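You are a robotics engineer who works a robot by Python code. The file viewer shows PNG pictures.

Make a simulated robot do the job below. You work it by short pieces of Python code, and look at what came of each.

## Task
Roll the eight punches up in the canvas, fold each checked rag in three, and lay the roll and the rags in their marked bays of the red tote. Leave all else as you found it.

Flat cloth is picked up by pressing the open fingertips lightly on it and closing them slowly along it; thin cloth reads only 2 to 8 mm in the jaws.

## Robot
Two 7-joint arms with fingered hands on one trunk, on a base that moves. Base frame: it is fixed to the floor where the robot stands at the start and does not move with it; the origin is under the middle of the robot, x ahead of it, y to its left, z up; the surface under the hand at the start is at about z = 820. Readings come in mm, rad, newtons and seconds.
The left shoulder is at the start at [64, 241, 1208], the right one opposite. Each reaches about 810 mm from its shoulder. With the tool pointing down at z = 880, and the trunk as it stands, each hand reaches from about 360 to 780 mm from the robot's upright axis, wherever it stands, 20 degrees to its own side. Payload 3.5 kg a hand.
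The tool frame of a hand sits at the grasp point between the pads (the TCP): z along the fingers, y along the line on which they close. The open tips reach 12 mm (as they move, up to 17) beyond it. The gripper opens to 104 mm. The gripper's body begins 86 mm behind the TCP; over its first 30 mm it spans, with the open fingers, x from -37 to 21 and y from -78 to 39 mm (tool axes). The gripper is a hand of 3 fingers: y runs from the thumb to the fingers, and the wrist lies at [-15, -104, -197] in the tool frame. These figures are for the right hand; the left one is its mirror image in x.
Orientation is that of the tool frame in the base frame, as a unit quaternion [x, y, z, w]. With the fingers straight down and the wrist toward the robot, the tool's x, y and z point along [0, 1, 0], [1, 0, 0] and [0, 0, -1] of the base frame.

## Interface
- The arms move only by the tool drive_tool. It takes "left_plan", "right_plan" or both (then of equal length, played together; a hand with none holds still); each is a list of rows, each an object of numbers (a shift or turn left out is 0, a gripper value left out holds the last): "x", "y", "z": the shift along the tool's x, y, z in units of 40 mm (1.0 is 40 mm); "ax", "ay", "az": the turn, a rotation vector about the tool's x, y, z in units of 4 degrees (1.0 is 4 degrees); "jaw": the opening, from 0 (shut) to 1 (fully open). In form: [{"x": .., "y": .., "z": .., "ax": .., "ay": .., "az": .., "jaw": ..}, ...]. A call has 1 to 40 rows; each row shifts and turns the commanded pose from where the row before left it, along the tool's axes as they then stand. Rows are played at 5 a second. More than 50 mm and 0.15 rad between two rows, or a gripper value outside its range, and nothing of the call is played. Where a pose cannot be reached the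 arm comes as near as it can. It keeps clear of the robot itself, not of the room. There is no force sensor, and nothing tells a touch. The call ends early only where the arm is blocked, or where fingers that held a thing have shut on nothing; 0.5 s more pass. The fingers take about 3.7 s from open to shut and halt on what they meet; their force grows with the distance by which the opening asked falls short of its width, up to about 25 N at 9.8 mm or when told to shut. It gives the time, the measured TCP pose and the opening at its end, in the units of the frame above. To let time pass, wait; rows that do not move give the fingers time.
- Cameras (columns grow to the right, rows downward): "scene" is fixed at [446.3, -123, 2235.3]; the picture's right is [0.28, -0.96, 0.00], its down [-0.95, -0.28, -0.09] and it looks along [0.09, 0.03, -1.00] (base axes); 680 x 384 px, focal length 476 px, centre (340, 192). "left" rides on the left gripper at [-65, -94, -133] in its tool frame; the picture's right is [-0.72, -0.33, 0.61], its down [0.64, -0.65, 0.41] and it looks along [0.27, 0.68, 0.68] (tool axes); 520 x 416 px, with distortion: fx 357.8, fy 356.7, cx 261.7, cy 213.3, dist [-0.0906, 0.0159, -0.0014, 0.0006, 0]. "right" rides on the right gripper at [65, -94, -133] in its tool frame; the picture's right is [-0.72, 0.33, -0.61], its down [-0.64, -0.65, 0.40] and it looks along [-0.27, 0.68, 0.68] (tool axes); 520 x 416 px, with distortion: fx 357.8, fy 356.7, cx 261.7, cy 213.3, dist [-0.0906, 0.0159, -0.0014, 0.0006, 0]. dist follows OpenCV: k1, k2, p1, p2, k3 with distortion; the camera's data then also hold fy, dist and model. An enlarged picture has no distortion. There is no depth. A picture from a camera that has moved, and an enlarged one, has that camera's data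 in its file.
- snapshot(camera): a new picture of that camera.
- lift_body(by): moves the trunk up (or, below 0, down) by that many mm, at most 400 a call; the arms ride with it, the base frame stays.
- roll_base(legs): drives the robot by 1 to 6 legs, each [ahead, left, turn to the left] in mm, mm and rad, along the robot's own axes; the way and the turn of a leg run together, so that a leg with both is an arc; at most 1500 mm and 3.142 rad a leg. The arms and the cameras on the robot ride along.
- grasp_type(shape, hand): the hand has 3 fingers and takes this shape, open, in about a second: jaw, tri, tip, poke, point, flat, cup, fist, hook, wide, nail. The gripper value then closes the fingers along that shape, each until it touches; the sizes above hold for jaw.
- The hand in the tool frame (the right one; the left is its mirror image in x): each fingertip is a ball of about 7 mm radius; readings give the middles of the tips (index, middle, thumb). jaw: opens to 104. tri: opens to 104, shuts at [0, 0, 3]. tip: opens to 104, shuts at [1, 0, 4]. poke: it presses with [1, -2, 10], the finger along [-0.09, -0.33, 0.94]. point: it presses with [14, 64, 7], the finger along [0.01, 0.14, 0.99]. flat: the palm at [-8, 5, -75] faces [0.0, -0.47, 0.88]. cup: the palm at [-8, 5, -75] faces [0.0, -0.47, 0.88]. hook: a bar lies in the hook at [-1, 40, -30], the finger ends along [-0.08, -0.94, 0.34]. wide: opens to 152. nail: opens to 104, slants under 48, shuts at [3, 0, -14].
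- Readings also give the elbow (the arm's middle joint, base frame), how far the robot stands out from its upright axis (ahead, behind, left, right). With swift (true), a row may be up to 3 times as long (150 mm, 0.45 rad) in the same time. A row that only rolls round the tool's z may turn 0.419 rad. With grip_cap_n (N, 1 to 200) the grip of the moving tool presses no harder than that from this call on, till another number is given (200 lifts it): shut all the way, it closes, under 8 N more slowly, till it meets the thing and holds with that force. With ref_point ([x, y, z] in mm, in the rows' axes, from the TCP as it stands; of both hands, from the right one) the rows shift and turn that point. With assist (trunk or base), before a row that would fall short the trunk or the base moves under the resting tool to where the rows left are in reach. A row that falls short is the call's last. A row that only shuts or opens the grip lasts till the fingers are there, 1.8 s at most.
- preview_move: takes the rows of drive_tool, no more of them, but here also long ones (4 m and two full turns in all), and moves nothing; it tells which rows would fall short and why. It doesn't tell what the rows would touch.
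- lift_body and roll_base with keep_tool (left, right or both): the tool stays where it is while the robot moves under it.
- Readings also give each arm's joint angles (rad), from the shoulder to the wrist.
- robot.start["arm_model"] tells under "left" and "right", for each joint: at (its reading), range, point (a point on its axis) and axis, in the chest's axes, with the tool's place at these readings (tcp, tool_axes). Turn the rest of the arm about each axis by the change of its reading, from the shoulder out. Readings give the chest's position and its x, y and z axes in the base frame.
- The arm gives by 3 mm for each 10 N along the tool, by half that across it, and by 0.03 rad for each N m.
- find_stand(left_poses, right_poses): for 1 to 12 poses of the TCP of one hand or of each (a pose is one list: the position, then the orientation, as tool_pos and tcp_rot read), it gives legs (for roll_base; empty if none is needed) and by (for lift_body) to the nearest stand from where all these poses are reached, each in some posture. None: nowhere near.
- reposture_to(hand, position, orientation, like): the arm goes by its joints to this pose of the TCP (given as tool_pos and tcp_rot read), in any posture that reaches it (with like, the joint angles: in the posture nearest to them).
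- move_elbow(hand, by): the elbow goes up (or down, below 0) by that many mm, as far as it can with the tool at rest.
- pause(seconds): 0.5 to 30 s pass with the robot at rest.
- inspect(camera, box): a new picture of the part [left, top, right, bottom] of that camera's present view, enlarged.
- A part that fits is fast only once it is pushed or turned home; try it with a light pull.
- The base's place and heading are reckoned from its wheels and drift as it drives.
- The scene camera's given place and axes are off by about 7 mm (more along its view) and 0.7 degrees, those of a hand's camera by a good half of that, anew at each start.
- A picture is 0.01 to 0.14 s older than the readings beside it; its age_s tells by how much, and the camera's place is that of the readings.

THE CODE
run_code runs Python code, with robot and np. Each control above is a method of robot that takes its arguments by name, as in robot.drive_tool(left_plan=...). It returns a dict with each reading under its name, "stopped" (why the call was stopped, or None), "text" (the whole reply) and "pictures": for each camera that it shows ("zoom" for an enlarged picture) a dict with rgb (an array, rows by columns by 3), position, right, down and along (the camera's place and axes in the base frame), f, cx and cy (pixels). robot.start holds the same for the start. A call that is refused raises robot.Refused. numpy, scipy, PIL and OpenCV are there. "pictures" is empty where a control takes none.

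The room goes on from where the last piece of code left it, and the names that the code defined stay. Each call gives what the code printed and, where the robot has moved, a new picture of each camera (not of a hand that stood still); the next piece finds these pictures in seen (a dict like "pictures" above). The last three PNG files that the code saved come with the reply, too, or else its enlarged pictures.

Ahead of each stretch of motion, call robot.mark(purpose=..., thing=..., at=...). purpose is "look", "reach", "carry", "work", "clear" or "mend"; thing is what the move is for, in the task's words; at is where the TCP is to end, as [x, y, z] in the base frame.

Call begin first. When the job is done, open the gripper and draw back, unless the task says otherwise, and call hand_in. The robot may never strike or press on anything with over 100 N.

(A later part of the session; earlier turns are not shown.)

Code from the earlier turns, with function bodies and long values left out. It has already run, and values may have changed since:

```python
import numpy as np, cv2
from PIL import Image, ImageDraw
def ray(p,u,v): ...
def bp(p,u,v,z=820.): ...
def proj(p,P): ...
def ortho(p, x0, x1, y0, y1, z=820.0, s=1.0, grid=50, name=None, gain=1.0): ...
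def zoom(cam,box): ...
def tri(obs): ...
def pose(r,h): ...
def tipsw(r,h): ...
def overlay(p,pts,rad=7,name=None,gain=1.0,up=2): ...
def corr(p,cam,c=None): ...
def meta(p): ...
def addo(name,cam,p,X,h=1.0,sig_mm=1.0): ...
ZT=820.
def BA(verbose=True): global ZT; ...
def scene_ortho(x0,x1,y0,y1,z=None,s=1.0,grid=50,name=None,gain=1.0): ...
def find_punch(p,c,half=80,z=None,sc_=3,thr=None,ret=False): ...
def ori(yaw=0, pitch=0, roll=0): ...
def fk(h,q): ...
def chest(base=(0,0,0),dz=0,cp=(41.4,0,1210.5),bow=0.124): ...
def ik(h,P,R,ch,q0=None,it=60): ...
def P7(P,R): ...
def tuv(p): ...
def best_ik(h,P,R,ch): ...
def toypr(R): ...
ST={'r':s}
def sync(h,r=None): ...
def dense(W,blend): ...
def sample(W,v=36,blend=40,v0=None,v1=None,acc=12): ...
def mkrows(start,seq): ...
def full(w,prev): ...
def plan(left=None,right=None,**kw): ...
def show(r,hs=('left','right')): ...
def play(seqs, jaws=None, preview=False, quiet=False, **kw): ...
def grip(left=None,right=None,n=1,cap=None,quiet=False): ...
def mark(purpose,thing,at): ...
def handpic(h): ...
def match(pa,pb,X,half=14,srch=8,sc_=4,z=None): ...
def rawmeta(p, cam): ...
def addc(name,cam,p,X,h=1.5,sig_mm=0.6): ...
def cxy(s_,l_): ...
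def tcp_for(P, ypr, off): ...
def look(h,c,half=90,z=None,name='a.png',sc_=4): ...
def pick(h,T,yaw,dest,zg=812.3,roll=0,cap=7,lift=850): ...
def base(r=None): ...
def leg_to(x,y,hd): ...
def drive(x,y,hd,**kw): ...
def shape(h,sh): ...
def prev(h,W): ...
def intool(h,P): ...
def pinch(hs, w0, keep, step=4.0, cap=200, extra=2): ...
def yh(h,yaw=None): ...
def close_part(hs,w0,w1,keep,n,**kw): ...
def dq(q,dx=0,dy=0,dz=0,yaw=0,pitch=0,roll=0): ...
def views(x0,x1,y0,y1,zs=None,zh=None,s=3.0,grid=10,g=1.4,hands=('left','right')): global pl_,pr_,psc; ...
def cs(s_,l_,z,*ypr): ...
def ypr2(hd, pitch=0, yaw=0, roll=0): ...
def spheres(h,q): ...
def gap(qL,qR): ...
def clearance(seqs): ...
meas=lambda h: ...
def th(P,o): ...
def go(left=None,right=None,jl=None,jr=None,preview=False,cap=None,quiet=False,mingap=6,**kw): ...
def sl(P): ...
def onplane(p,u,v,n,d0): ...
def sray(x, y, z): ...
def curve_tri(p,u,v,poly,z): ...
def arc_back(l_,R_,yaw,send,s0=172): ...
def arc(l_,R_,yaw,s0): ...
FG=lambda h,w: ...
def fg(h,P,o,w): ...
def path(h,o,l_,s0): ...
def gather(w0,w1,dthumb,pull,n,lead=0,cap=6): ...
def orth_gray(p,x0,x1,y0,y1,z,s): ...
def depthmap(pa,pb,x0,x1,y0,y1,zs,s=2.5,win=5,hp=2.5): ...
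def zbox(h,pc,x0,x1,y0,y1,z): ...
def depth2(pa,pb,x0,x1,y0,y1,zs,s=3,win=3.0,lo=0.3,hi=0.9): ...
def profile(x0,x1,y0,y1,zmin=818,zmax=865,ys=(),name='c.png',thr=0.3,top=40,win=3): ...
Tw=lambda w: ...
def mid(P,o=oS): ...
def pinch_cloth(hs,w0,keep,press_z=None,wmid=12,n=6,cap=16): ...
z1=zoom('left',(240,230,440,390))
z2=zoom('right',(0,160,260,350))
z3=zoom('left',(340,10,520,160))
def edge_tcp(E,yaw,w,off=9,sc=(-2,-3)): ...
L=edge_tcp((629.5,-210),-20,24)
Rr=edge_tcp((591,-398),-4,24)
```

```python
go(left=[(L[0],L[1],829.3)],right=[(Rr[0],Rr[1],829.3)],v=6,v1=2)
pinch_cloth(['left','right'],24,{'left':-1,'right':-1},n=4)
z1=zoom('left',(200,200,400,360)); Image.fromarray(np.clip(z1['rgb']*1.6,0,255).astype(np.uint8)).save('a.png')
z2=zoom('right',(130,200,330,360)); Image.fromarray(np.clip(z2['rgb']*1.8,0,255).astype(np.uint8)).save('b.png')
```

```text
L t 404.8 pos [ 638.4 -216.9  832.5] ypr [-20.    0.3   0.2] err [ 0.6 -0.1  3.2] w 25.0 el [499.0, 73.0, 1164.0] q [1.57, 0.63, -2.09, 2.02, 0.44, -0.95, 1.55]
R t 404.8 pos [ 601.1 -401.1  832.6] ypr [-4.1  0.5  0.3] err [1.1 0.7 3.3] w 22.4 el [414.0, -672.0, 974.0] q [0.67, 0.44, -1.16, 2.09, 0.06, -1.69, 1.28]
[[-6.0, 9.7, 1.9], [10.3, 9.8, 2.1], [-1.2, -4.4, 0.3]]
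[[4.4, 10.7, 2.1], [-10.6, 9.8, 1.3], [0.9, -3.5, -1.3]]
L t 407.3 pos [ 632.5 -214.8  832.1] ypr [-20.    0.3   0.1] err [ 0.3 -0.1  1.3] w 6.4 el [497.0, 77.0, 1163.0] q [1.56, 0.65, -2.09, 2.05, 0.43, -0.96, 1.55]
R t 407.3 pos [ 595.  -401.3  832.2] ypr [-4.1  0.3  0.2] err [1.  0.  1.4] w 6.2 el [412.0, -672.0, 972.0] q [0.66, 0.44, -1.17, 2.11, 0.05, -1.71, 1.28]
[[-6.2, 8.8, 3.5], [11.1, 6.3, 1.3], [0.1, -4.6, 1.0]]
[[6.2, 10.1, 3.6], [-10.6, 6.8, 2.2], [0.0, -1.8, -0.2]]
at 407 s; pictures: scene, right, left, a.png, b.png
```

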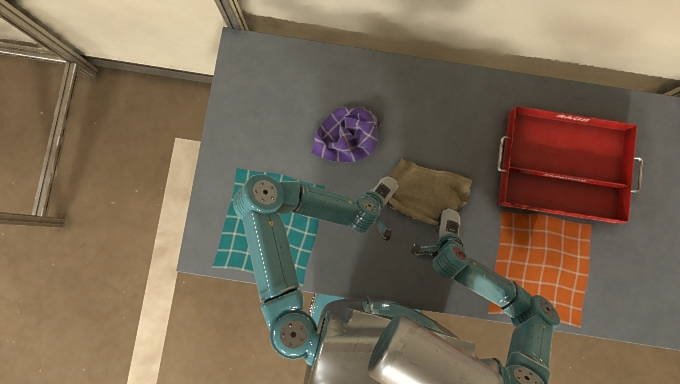

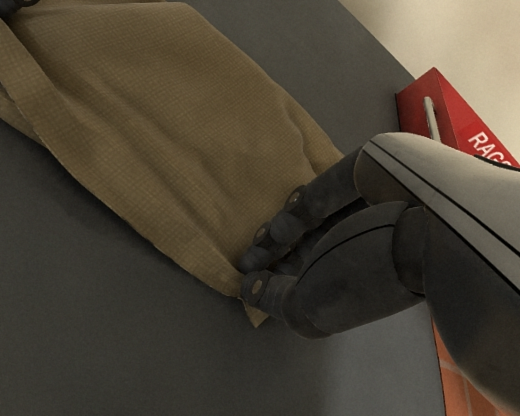

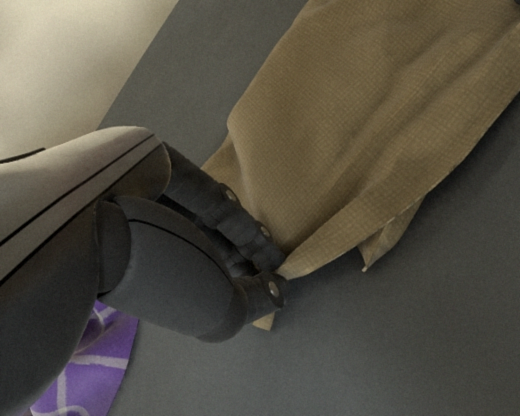

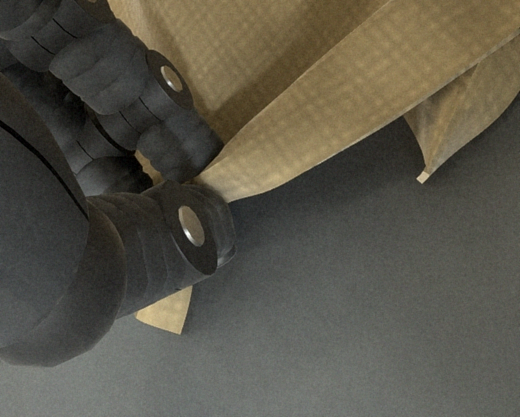

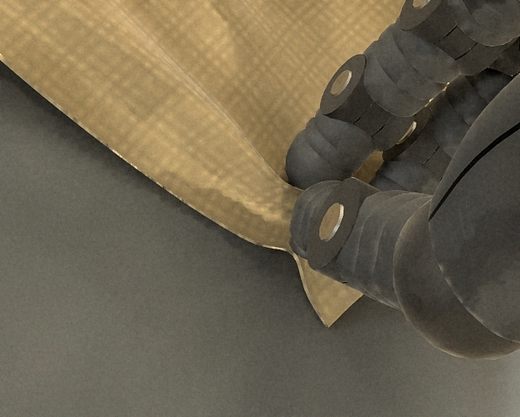

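```python
mark('mend','canvas tail',(745,-340,965))
go(left=[(640,-220,870,-16),(680,-235,935,-12),(745,-245,965,-8)],right=[(610,-404,875,0),(670,-420,940,4),(745,-432,965,8)],v=18,blend=30,v0=5,v1=6)
views(560,860,-520,-180,s=2.8,grid=20,zh=ZT+6)
```

```text
L t 410.4 pos [ 745.4 -244.7  965.5] ypr [-8.2  0.  -0.2] err [0.4 0.3 0.5] w 6.2 el [526.0, 27.0, 1241.0] q [1.84, 0.46, -1.92, 1.74, 1.0, -1.04, 1.35]
R t 410.4 pos [ 745.2 -431.9  965.2] ypr [7.9 0.3 0.2] err [0.2 0.1 0.2] w 6.2 el [494.0, -673.0, 1055.0] q [1.05, 0.44, -0.88, 1.8, 0.54, -1.58, 0.8]
[ 644.1 -294.  1098.1] [ 638.6 -378.9 1102.3]
at 411 s; pictures: scene, right, left, c.png, a.png, b.png
```

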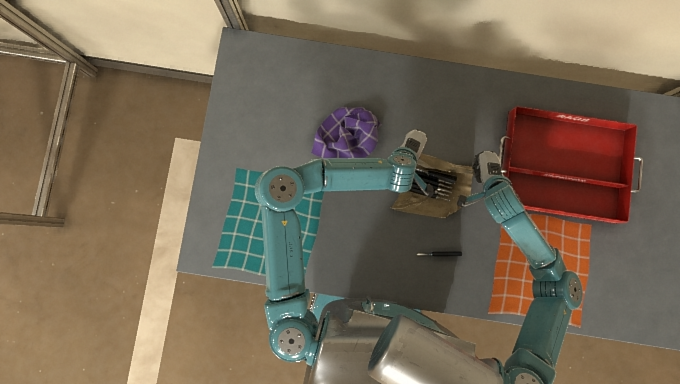

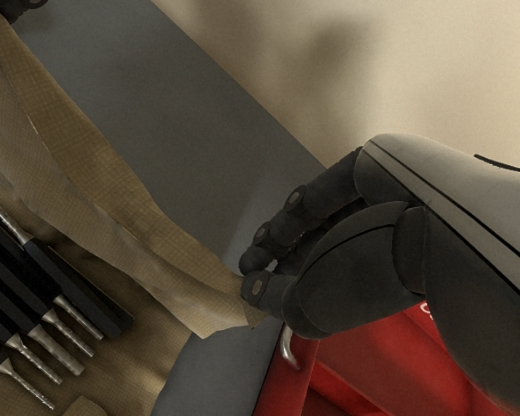

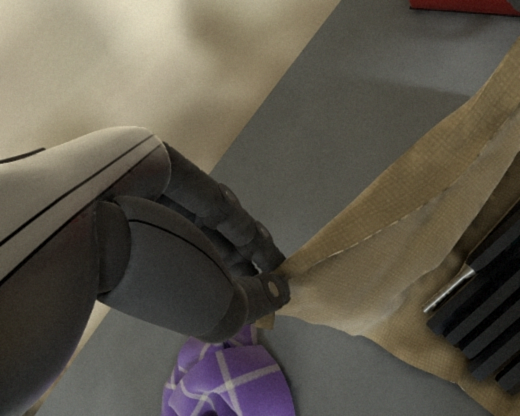

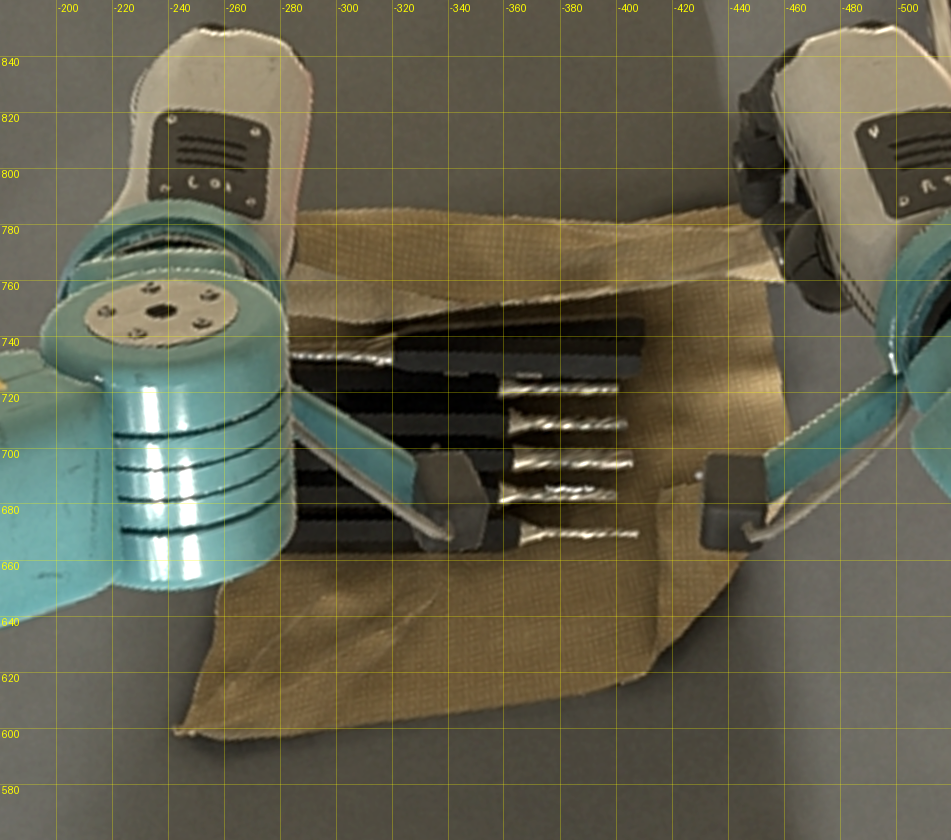

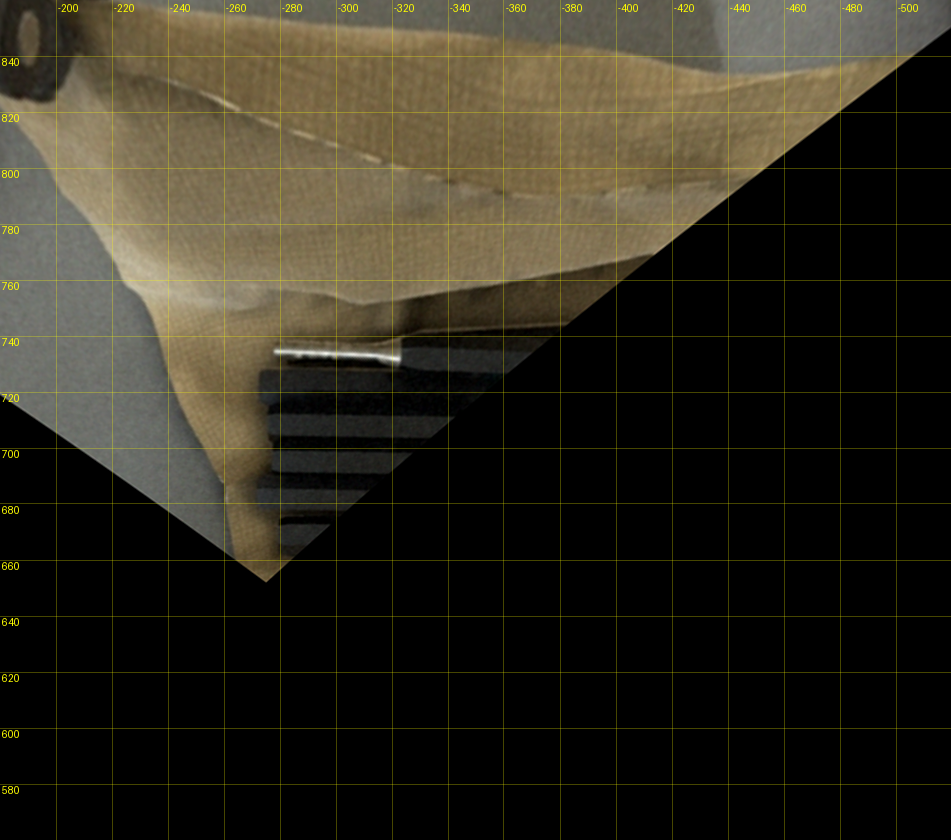

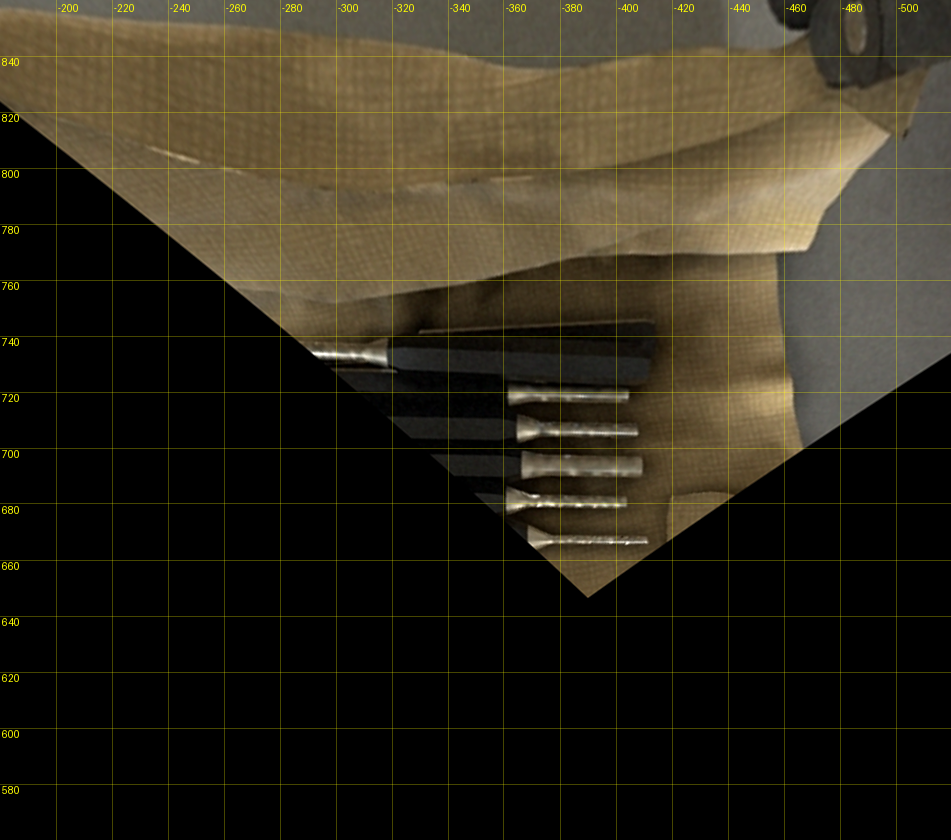

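```python
for p in (0,10,20):
    go(left=[(820,-240,945,-6,p/2),(885,-235,885,-4,p),(918,-232,836,-2,p)],right=[(825,-428,945,9,p/2),(895,-423,885,10,p),(930,-420,836,10,p)],v=18,blend=30,v0=5,v1=5,preview=True)
```

```text
15 rows; left hand would fall short: row 13, 14, 15 (row 13: the arm is stretched; short by 9.0 mm and 0.0 rad; the last pose is in reach with the trunk moved by -150.0 mm; with assist the robot looks for a place from which the rows are in reach)
right hand would fall short: row 13, 14, 15 (row 13: the arm is stretched; short by 16.0 mm and 0.0 rad; the last pose is in reach with the trunk moved by -150.0 mm; with assist the robot looks for a place from which the rows are in reach)
left fingertips at the last pose, as now bent (base frame): [[927.0, -236.0, 833.0], [925.0, -220.0, 834.0], [914.0, -231.0, 835.0]]
right fingertips at the last pose, as now bent (base frame): [[938.0, -413.0, 833.0], [939.0, -430.0, 834.0], [928.0, -420.0, 836.0]]
15 rows; right hand would fall short: row 15 (row 15: the arm is stretched; short by 6.0 mm and 0.0 rad; the last pose is in reach with the trunk moved by -100.0 mm; with assist the robot looks for a place from which the rows are in reach)
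left fingertips at the last pose, as now bent (base frame): [[927.0, -236.0, 835.0], [926.0, -220.0, 836.0], [914.0, -231.0, 835.0]]
right fingertips at the last pose, as now bent (base frame): [[938.0, -412.0, 835.0], [939.0, -430.0, 835.0], [928.0, -420.0, 836.0]]
15 rows; every row is in reach
left fingertips at the last pose, as now bent (base frame): [[927.0, -236.0, 837.0], [926.0, -220.0, 837.0], [915.0, -231.0, 834.0]]
right fingertips at the last pose, as now bent (base frame): [[938.0, -412.0, 836.0], [939.0, -430.0, 836.0], [928.0, -420.0, 835.0]]
at 412 s; pictures: scene
```

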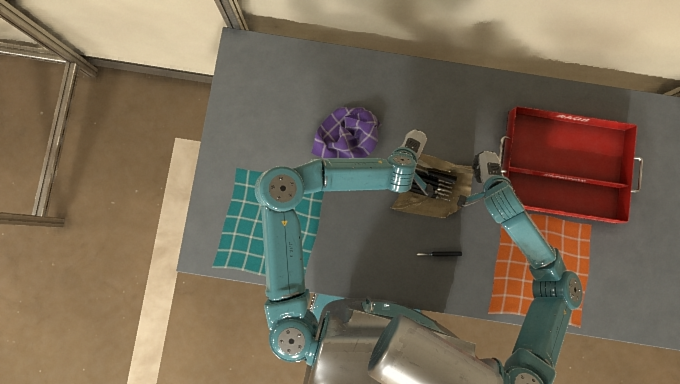

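```python
mark('mend','canvas tail',(922,-326,836))
go(left=[(820,-240,945,-6,8),(885,-235,885,-5,16),(916,-231,837,-4,18)],right=[(825,-427,945,6,8),(893,-422,885,4,16),(926,-419,837,3,18)],v=18,blend=30,v0=5,v1=5)
views(560,1000,-520,-160,s=2.2,grid=20,zh=ZT+3)
```

```text
L t 414.8 pos [ 916.1 -230.4  837.1] ypr [-4.  18.2 -0. ] err [0.1 0.6 0.1] w 6.2 el [534.0, -85.0, 1112.0] q [1.4, 0.09, -1.91, 0.68, 0.54, -0.48, 1.4]
R t 414.8 pos [ 925.9 -418.3  837.8] ypr [ 3.2 18.1 -0. ] err [-0.1  0.7  0.8] w 6.0 el [518.0, -551.0, 1061.0] q [1.12, 0.03, -0.95, 0.61, 0.12, -0.59, 0.83]
[ 782.1 -285.   933.4] [ 787.  -358.7  937.9]
at 415 s; pictures: scene, right, left, c.png, a.png, b.png
```

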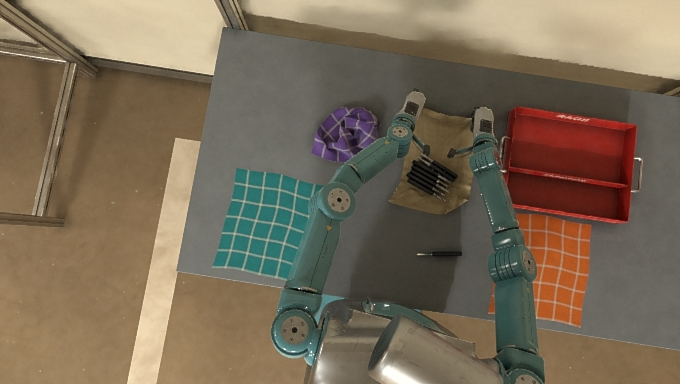

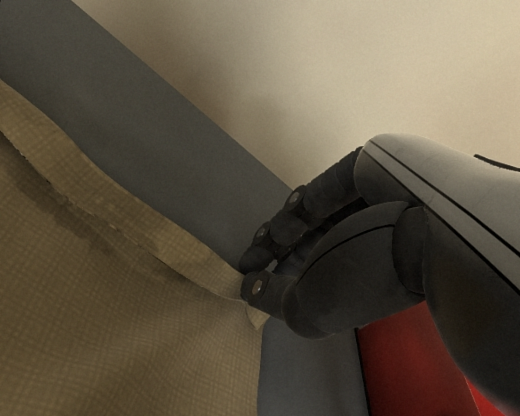

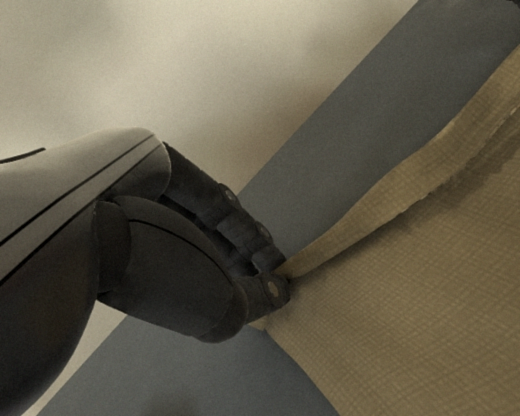

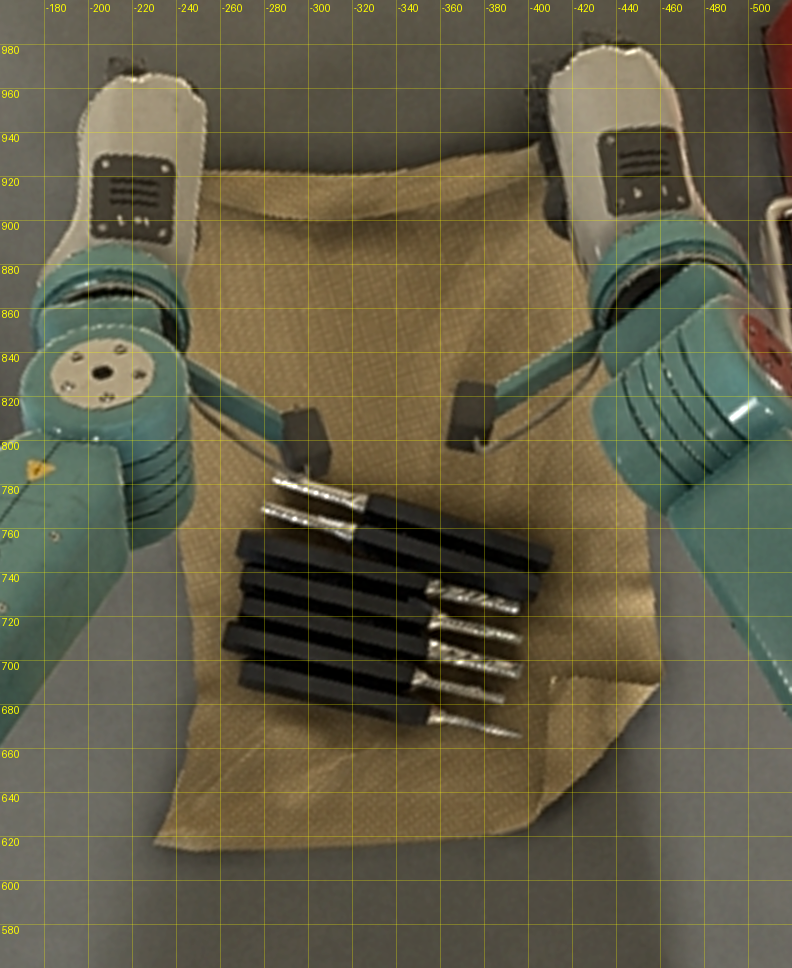

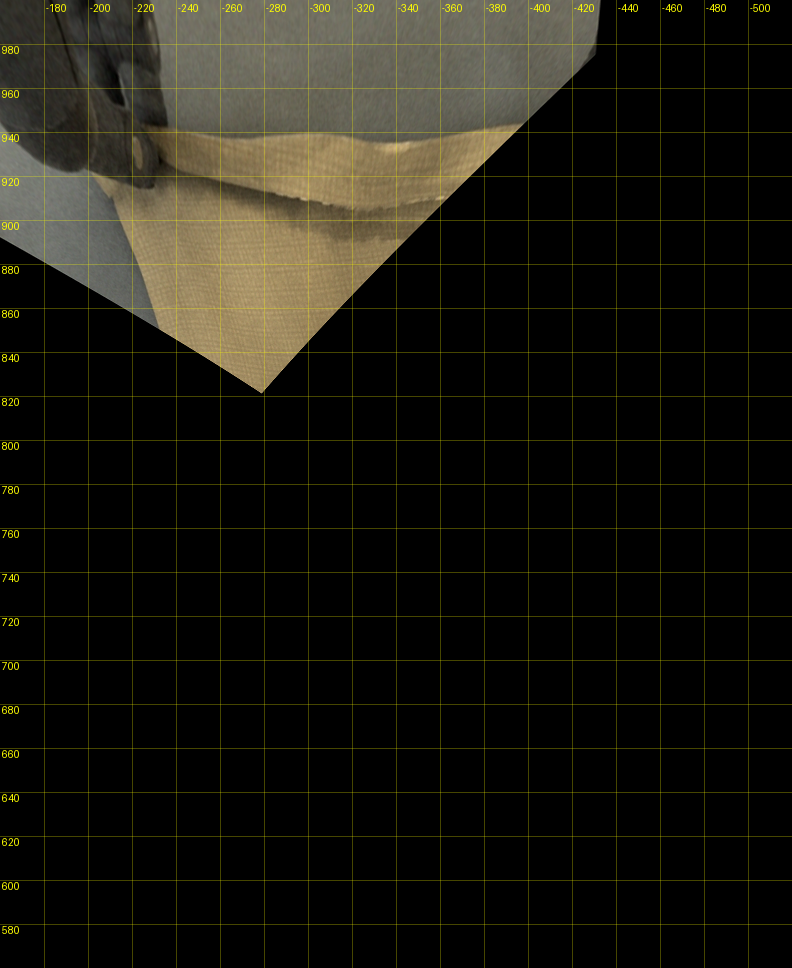

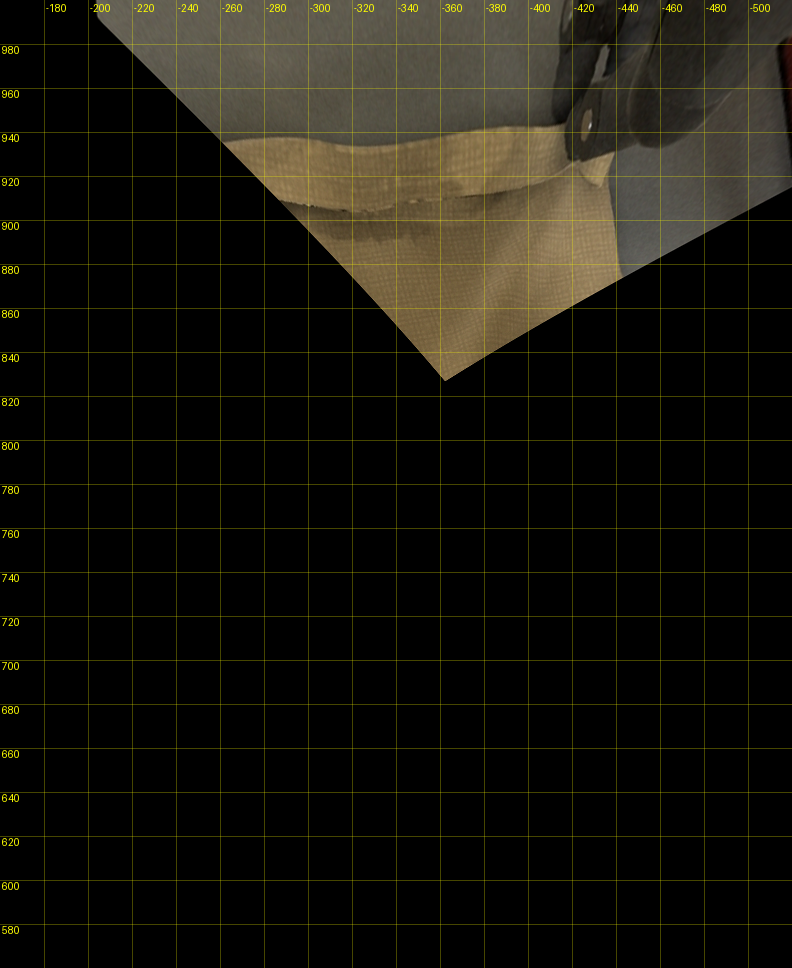

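```python
mark('clear','canvas tail',(935,-326,837))
seqs=plan(left=[(926,-231.5,837,-4,22)],right=[(936,-418.5,837,3,22)],v=3,v0=3,v1=3)
n=len(seqs['left']); print(n)
r=play(seqs,{'left':{0:24},'right':{0:24}},preview=True)
r=play(seqs,{'left':{0:24},'right':{0:24}})
views(780,1000,-520,-160,s=2.6,grid=20,zh=ZT+3)
```

```text
7
7 rows; every row is in reach
left fingertips at the last pose, as now bent (base frame): [[935.0, -237.0, 838.0], [934.0, -220.0, 838.0], [923.0, -231.0, 835.0]]
right fingertips at the last pose, as now bent (base frame): [[945.0, -412.0, 838.0], [944.0, -429.0, 838.0], [934.0, -418.0, 836.0]]
L t 416.9 pos [ 925.1 -230.7  840.8] ypr [-3.7 21.9 -0.1] err [-0.9  0.8  3.8] w 25.2 el [532.0, -91.0, 1105.0] q [1.37, 0.07, -1.89, 0.62, 0.39, -0.46, 1.51]
R t 416.9 pos [ 935.7 -417.6  840.9] ypr [ 3.  21.9 -0.1] err [-0.3  0.9  3.9] w 25.2 el [517.9, -541.0, 1063.0] q [1.13, -0.0, -0.95, 0.53, 0.0, -0.5, 0.92]
[ 785.4 -285.3  929. ] [ 790.9 -357.6  932. ]
at 417 s; pictures: scene, right, left, c.png, a.png, b.png
```

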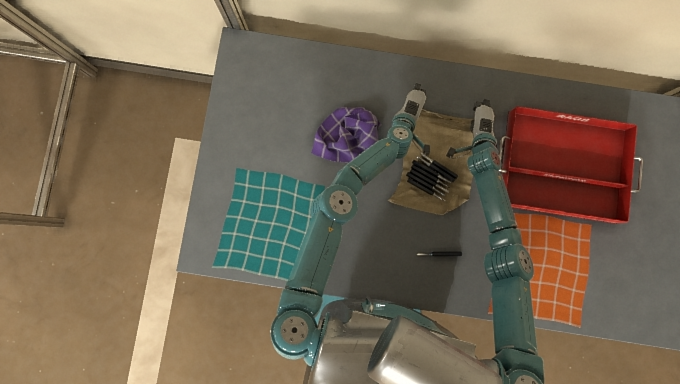

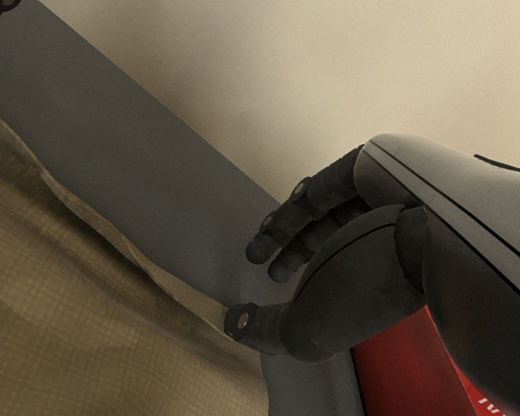

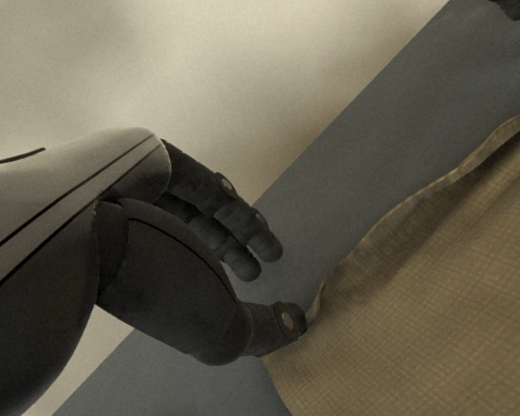

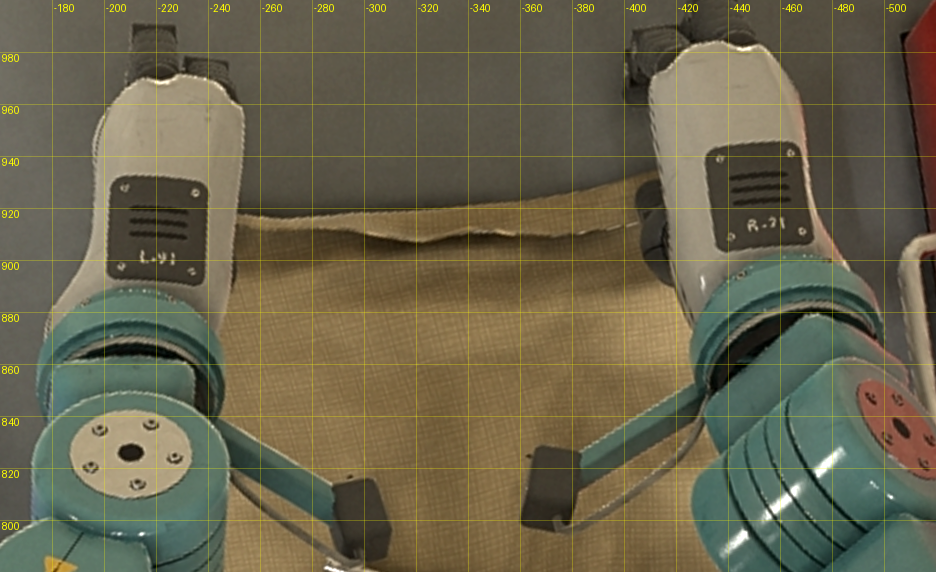

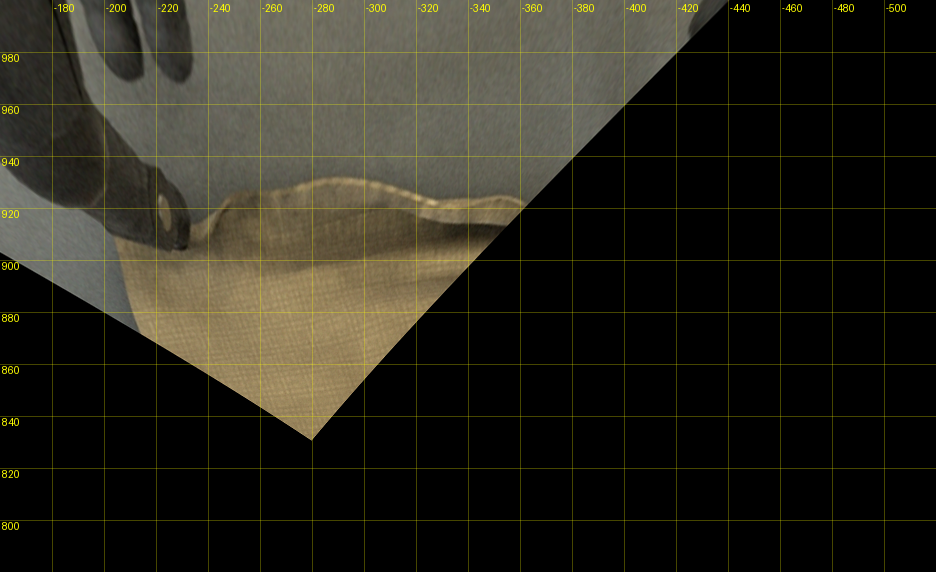

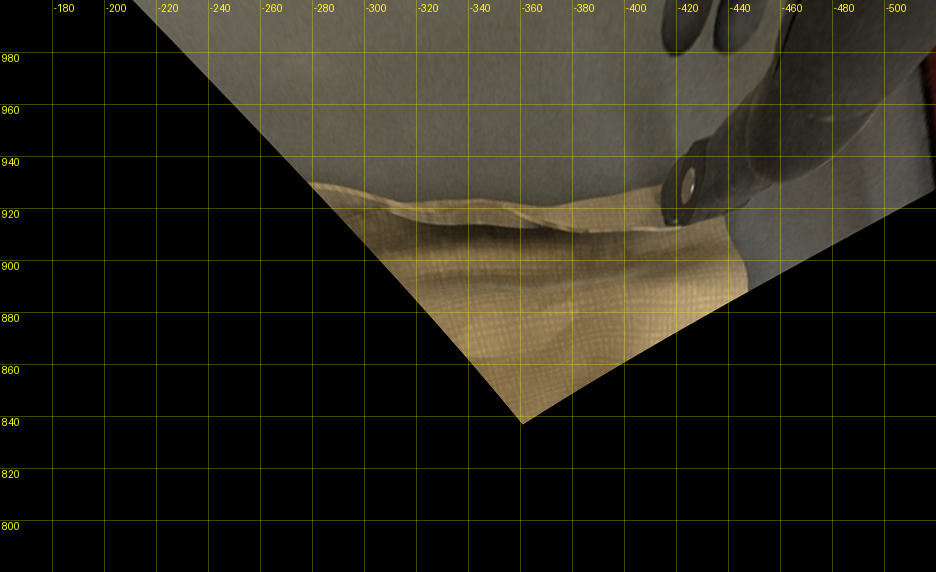

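```python
mark('clear','canvas tail',(760,-330,930))
go(left=[(928,-231.5,862,-4,22),(860,-225,925,-8,12),(720,-205,925,-14,0)],right=[(938,-418.5,862,3,22),(865,-420,935,6,12),(690,-450,925,14,0)],v=36,blend=30,v0=6)
views(560,980,-520,-160,s=2.3,grid=20,zh=ZT+5)
```

```text
L t 419.8 pos [ 720.2 -204.8  924.9] ypr [-13.8   0.   -0.3] err [ 0.2  0.2 -0.1] w 22.8 el [507.0, 67.0, 1228.0] q [1.82, 0.61, -2.02, 1.87, 0.87, -0.9, 1.34]
R t 419.8 pos [ 690.2 -450.3  925. ] ypr [13.8 -0.   0. ] err [ 0.2 -0.3  0. ] w 23.2 el [455.0, -718.0, 1035.0] q [0.9, 0.6, -0.91, 2.02, 0.55, -1.5, 0.8]
[ 614.7 -243.6 1057.8] [ 579.2 -408.  1062. ]
at 420 s; pictures: scene, right, left, c.png, a.png, b.png
```

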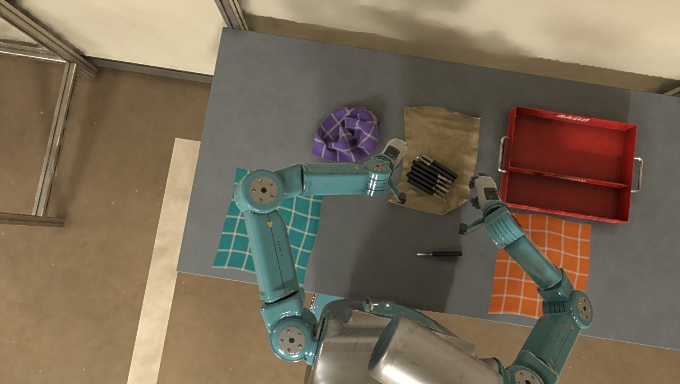

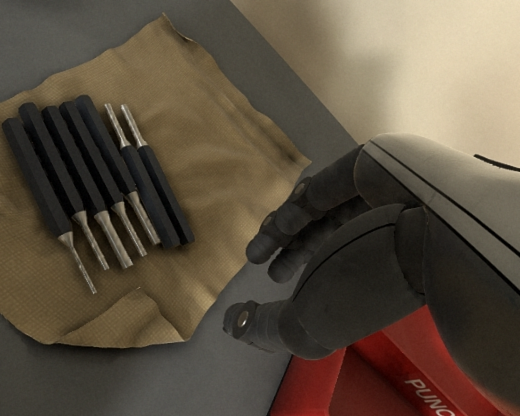

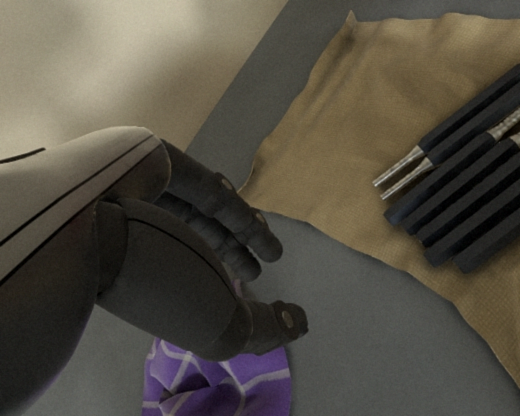

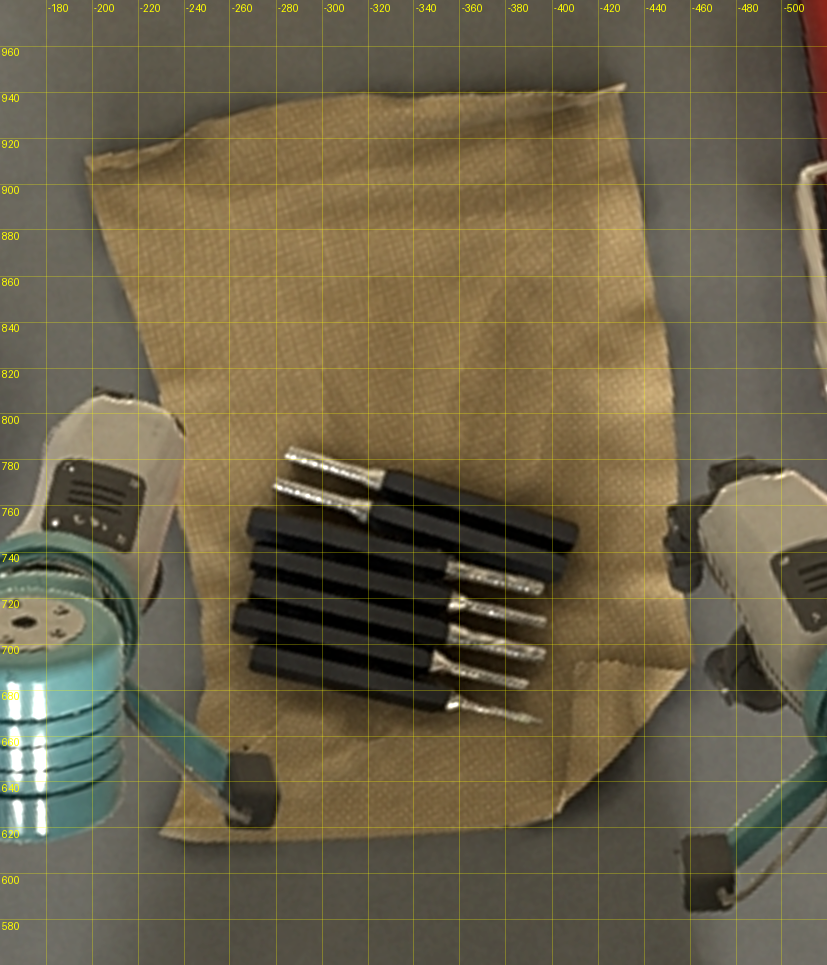

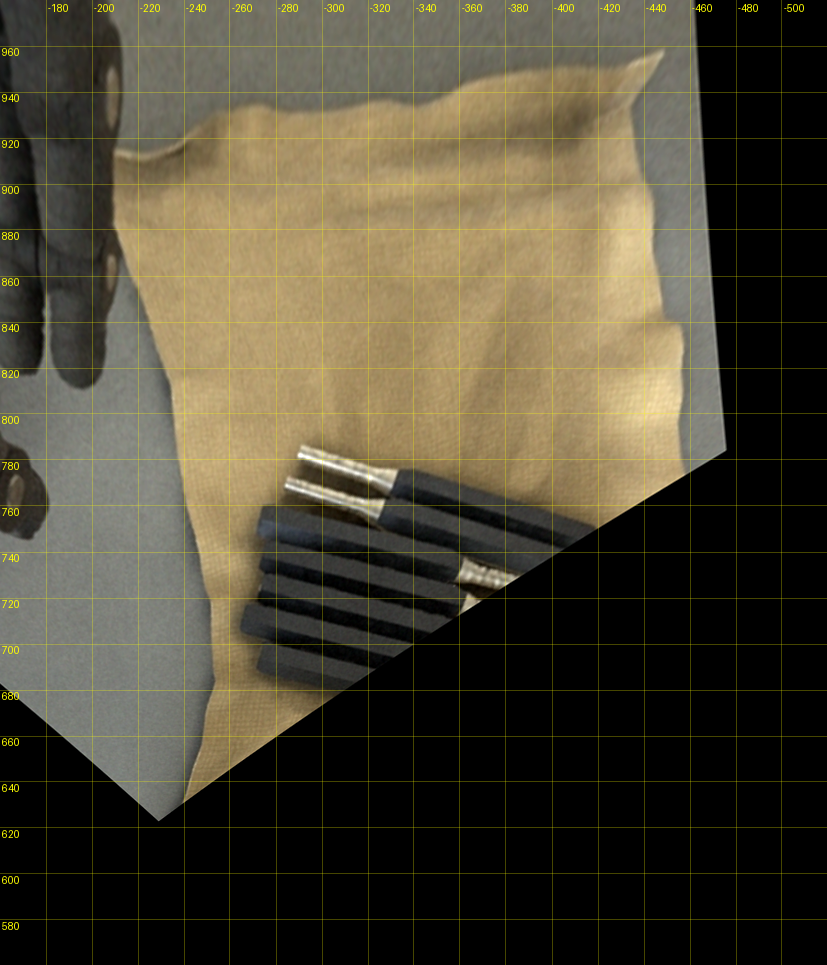

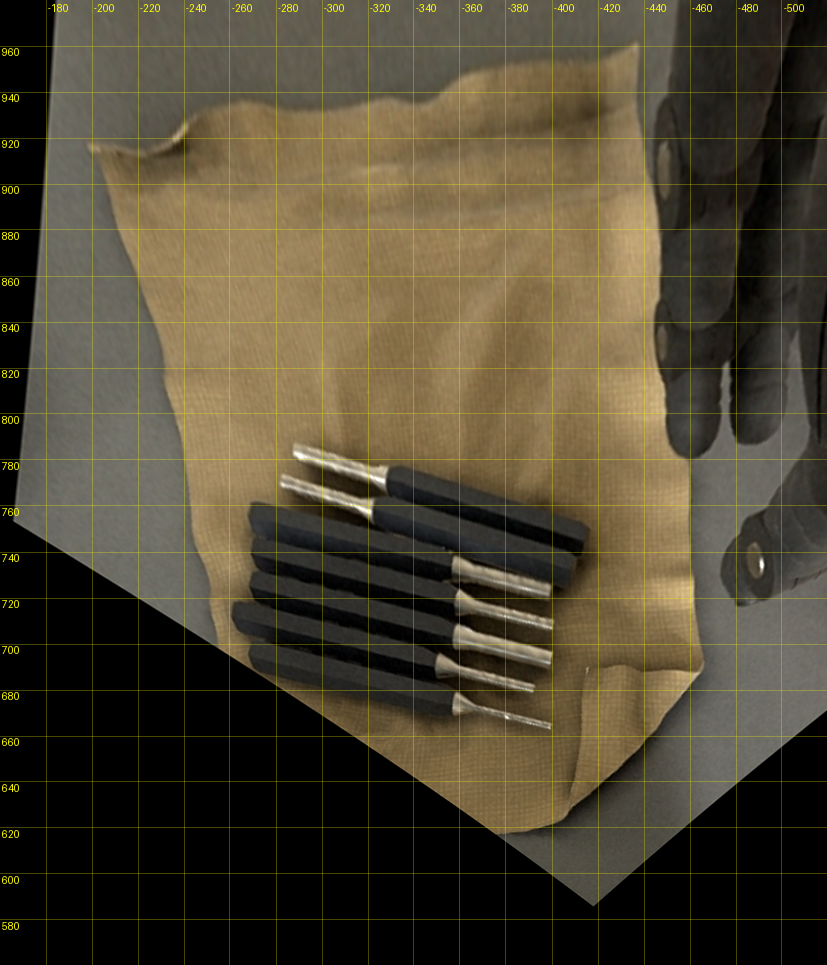

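```python
mark('mend','canvas',(712,-232,828))
go(left=[(712,-259,865,-1,1,0),(712,-259,828)],right=[(745,-437,865,8,1,0),(745,-437,828)],jl=104,jr=76,v=14,blend=15,v1=3)
print(ST['r']['left_fingertips'],ST['r']['right_fingertips'])
go(left=[(712,-231,828)],right=[(745,-439,828)],v=5,v0=2,v1=2)
views(560,980,-520,-160,s=2.3,grid=20,zh=ZT+5)
```

```text
L t 422.3 pos [ 712.8 -259.3  831.6] ypr [-1.1  1.3 -0.3] err [ 0.8 -0.3  3.6] w 98.0 el [534.0, -4.0, 1156.0] q [1.55, 0.35, -2.01, 1.68, 0.61, -1.09, 1.73]
R t 422.3 pos [ 745.4 -436.6  832.3] ypr [7.9 0.7 0.1] err [0.4 0.4 4.3] w 76.8 el [456.0, -674.0, 1007.0] q [0.84, 0.44, -0.98, 1.63, 0.36, -1.25, 0.82]
[[-6.0, 57.2, 2.6], [10.9, 60.0, 4.0], [0.5, -59.4, 1.8]] [[6.3, 42.9, 3.4], [-11.3, 44.5, 4.1], [-0.6, -46.8, 3.3]]
L t 424.1 pos [ 711.8 -233.4  831.3] ypr [-0.9  1.2 -0.2] err [-0.2 -2.4  3.3] w 94.0 el [528.0, 17.0, 1161.0] q [1.57, 0.42, -2.04, 1.73, 0.6, -1.06, 1.73]
R t 424.1 pos [ 745.2 -437.1  832.2] ypr [8.  0.7 0.2] err [0.2 1.9 4.2] w 68.6 el [455.0, -674.0, 1008.0] q [0.84, 0.44, -0.98, 1.63, 0.36, -1.24, 0.82]
[ 614.4 -295.6  962.1] [ 637.5 -384.5  968.5]
at 424 s; pictures: scene, right, left, c.png, a.png, b.png
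```

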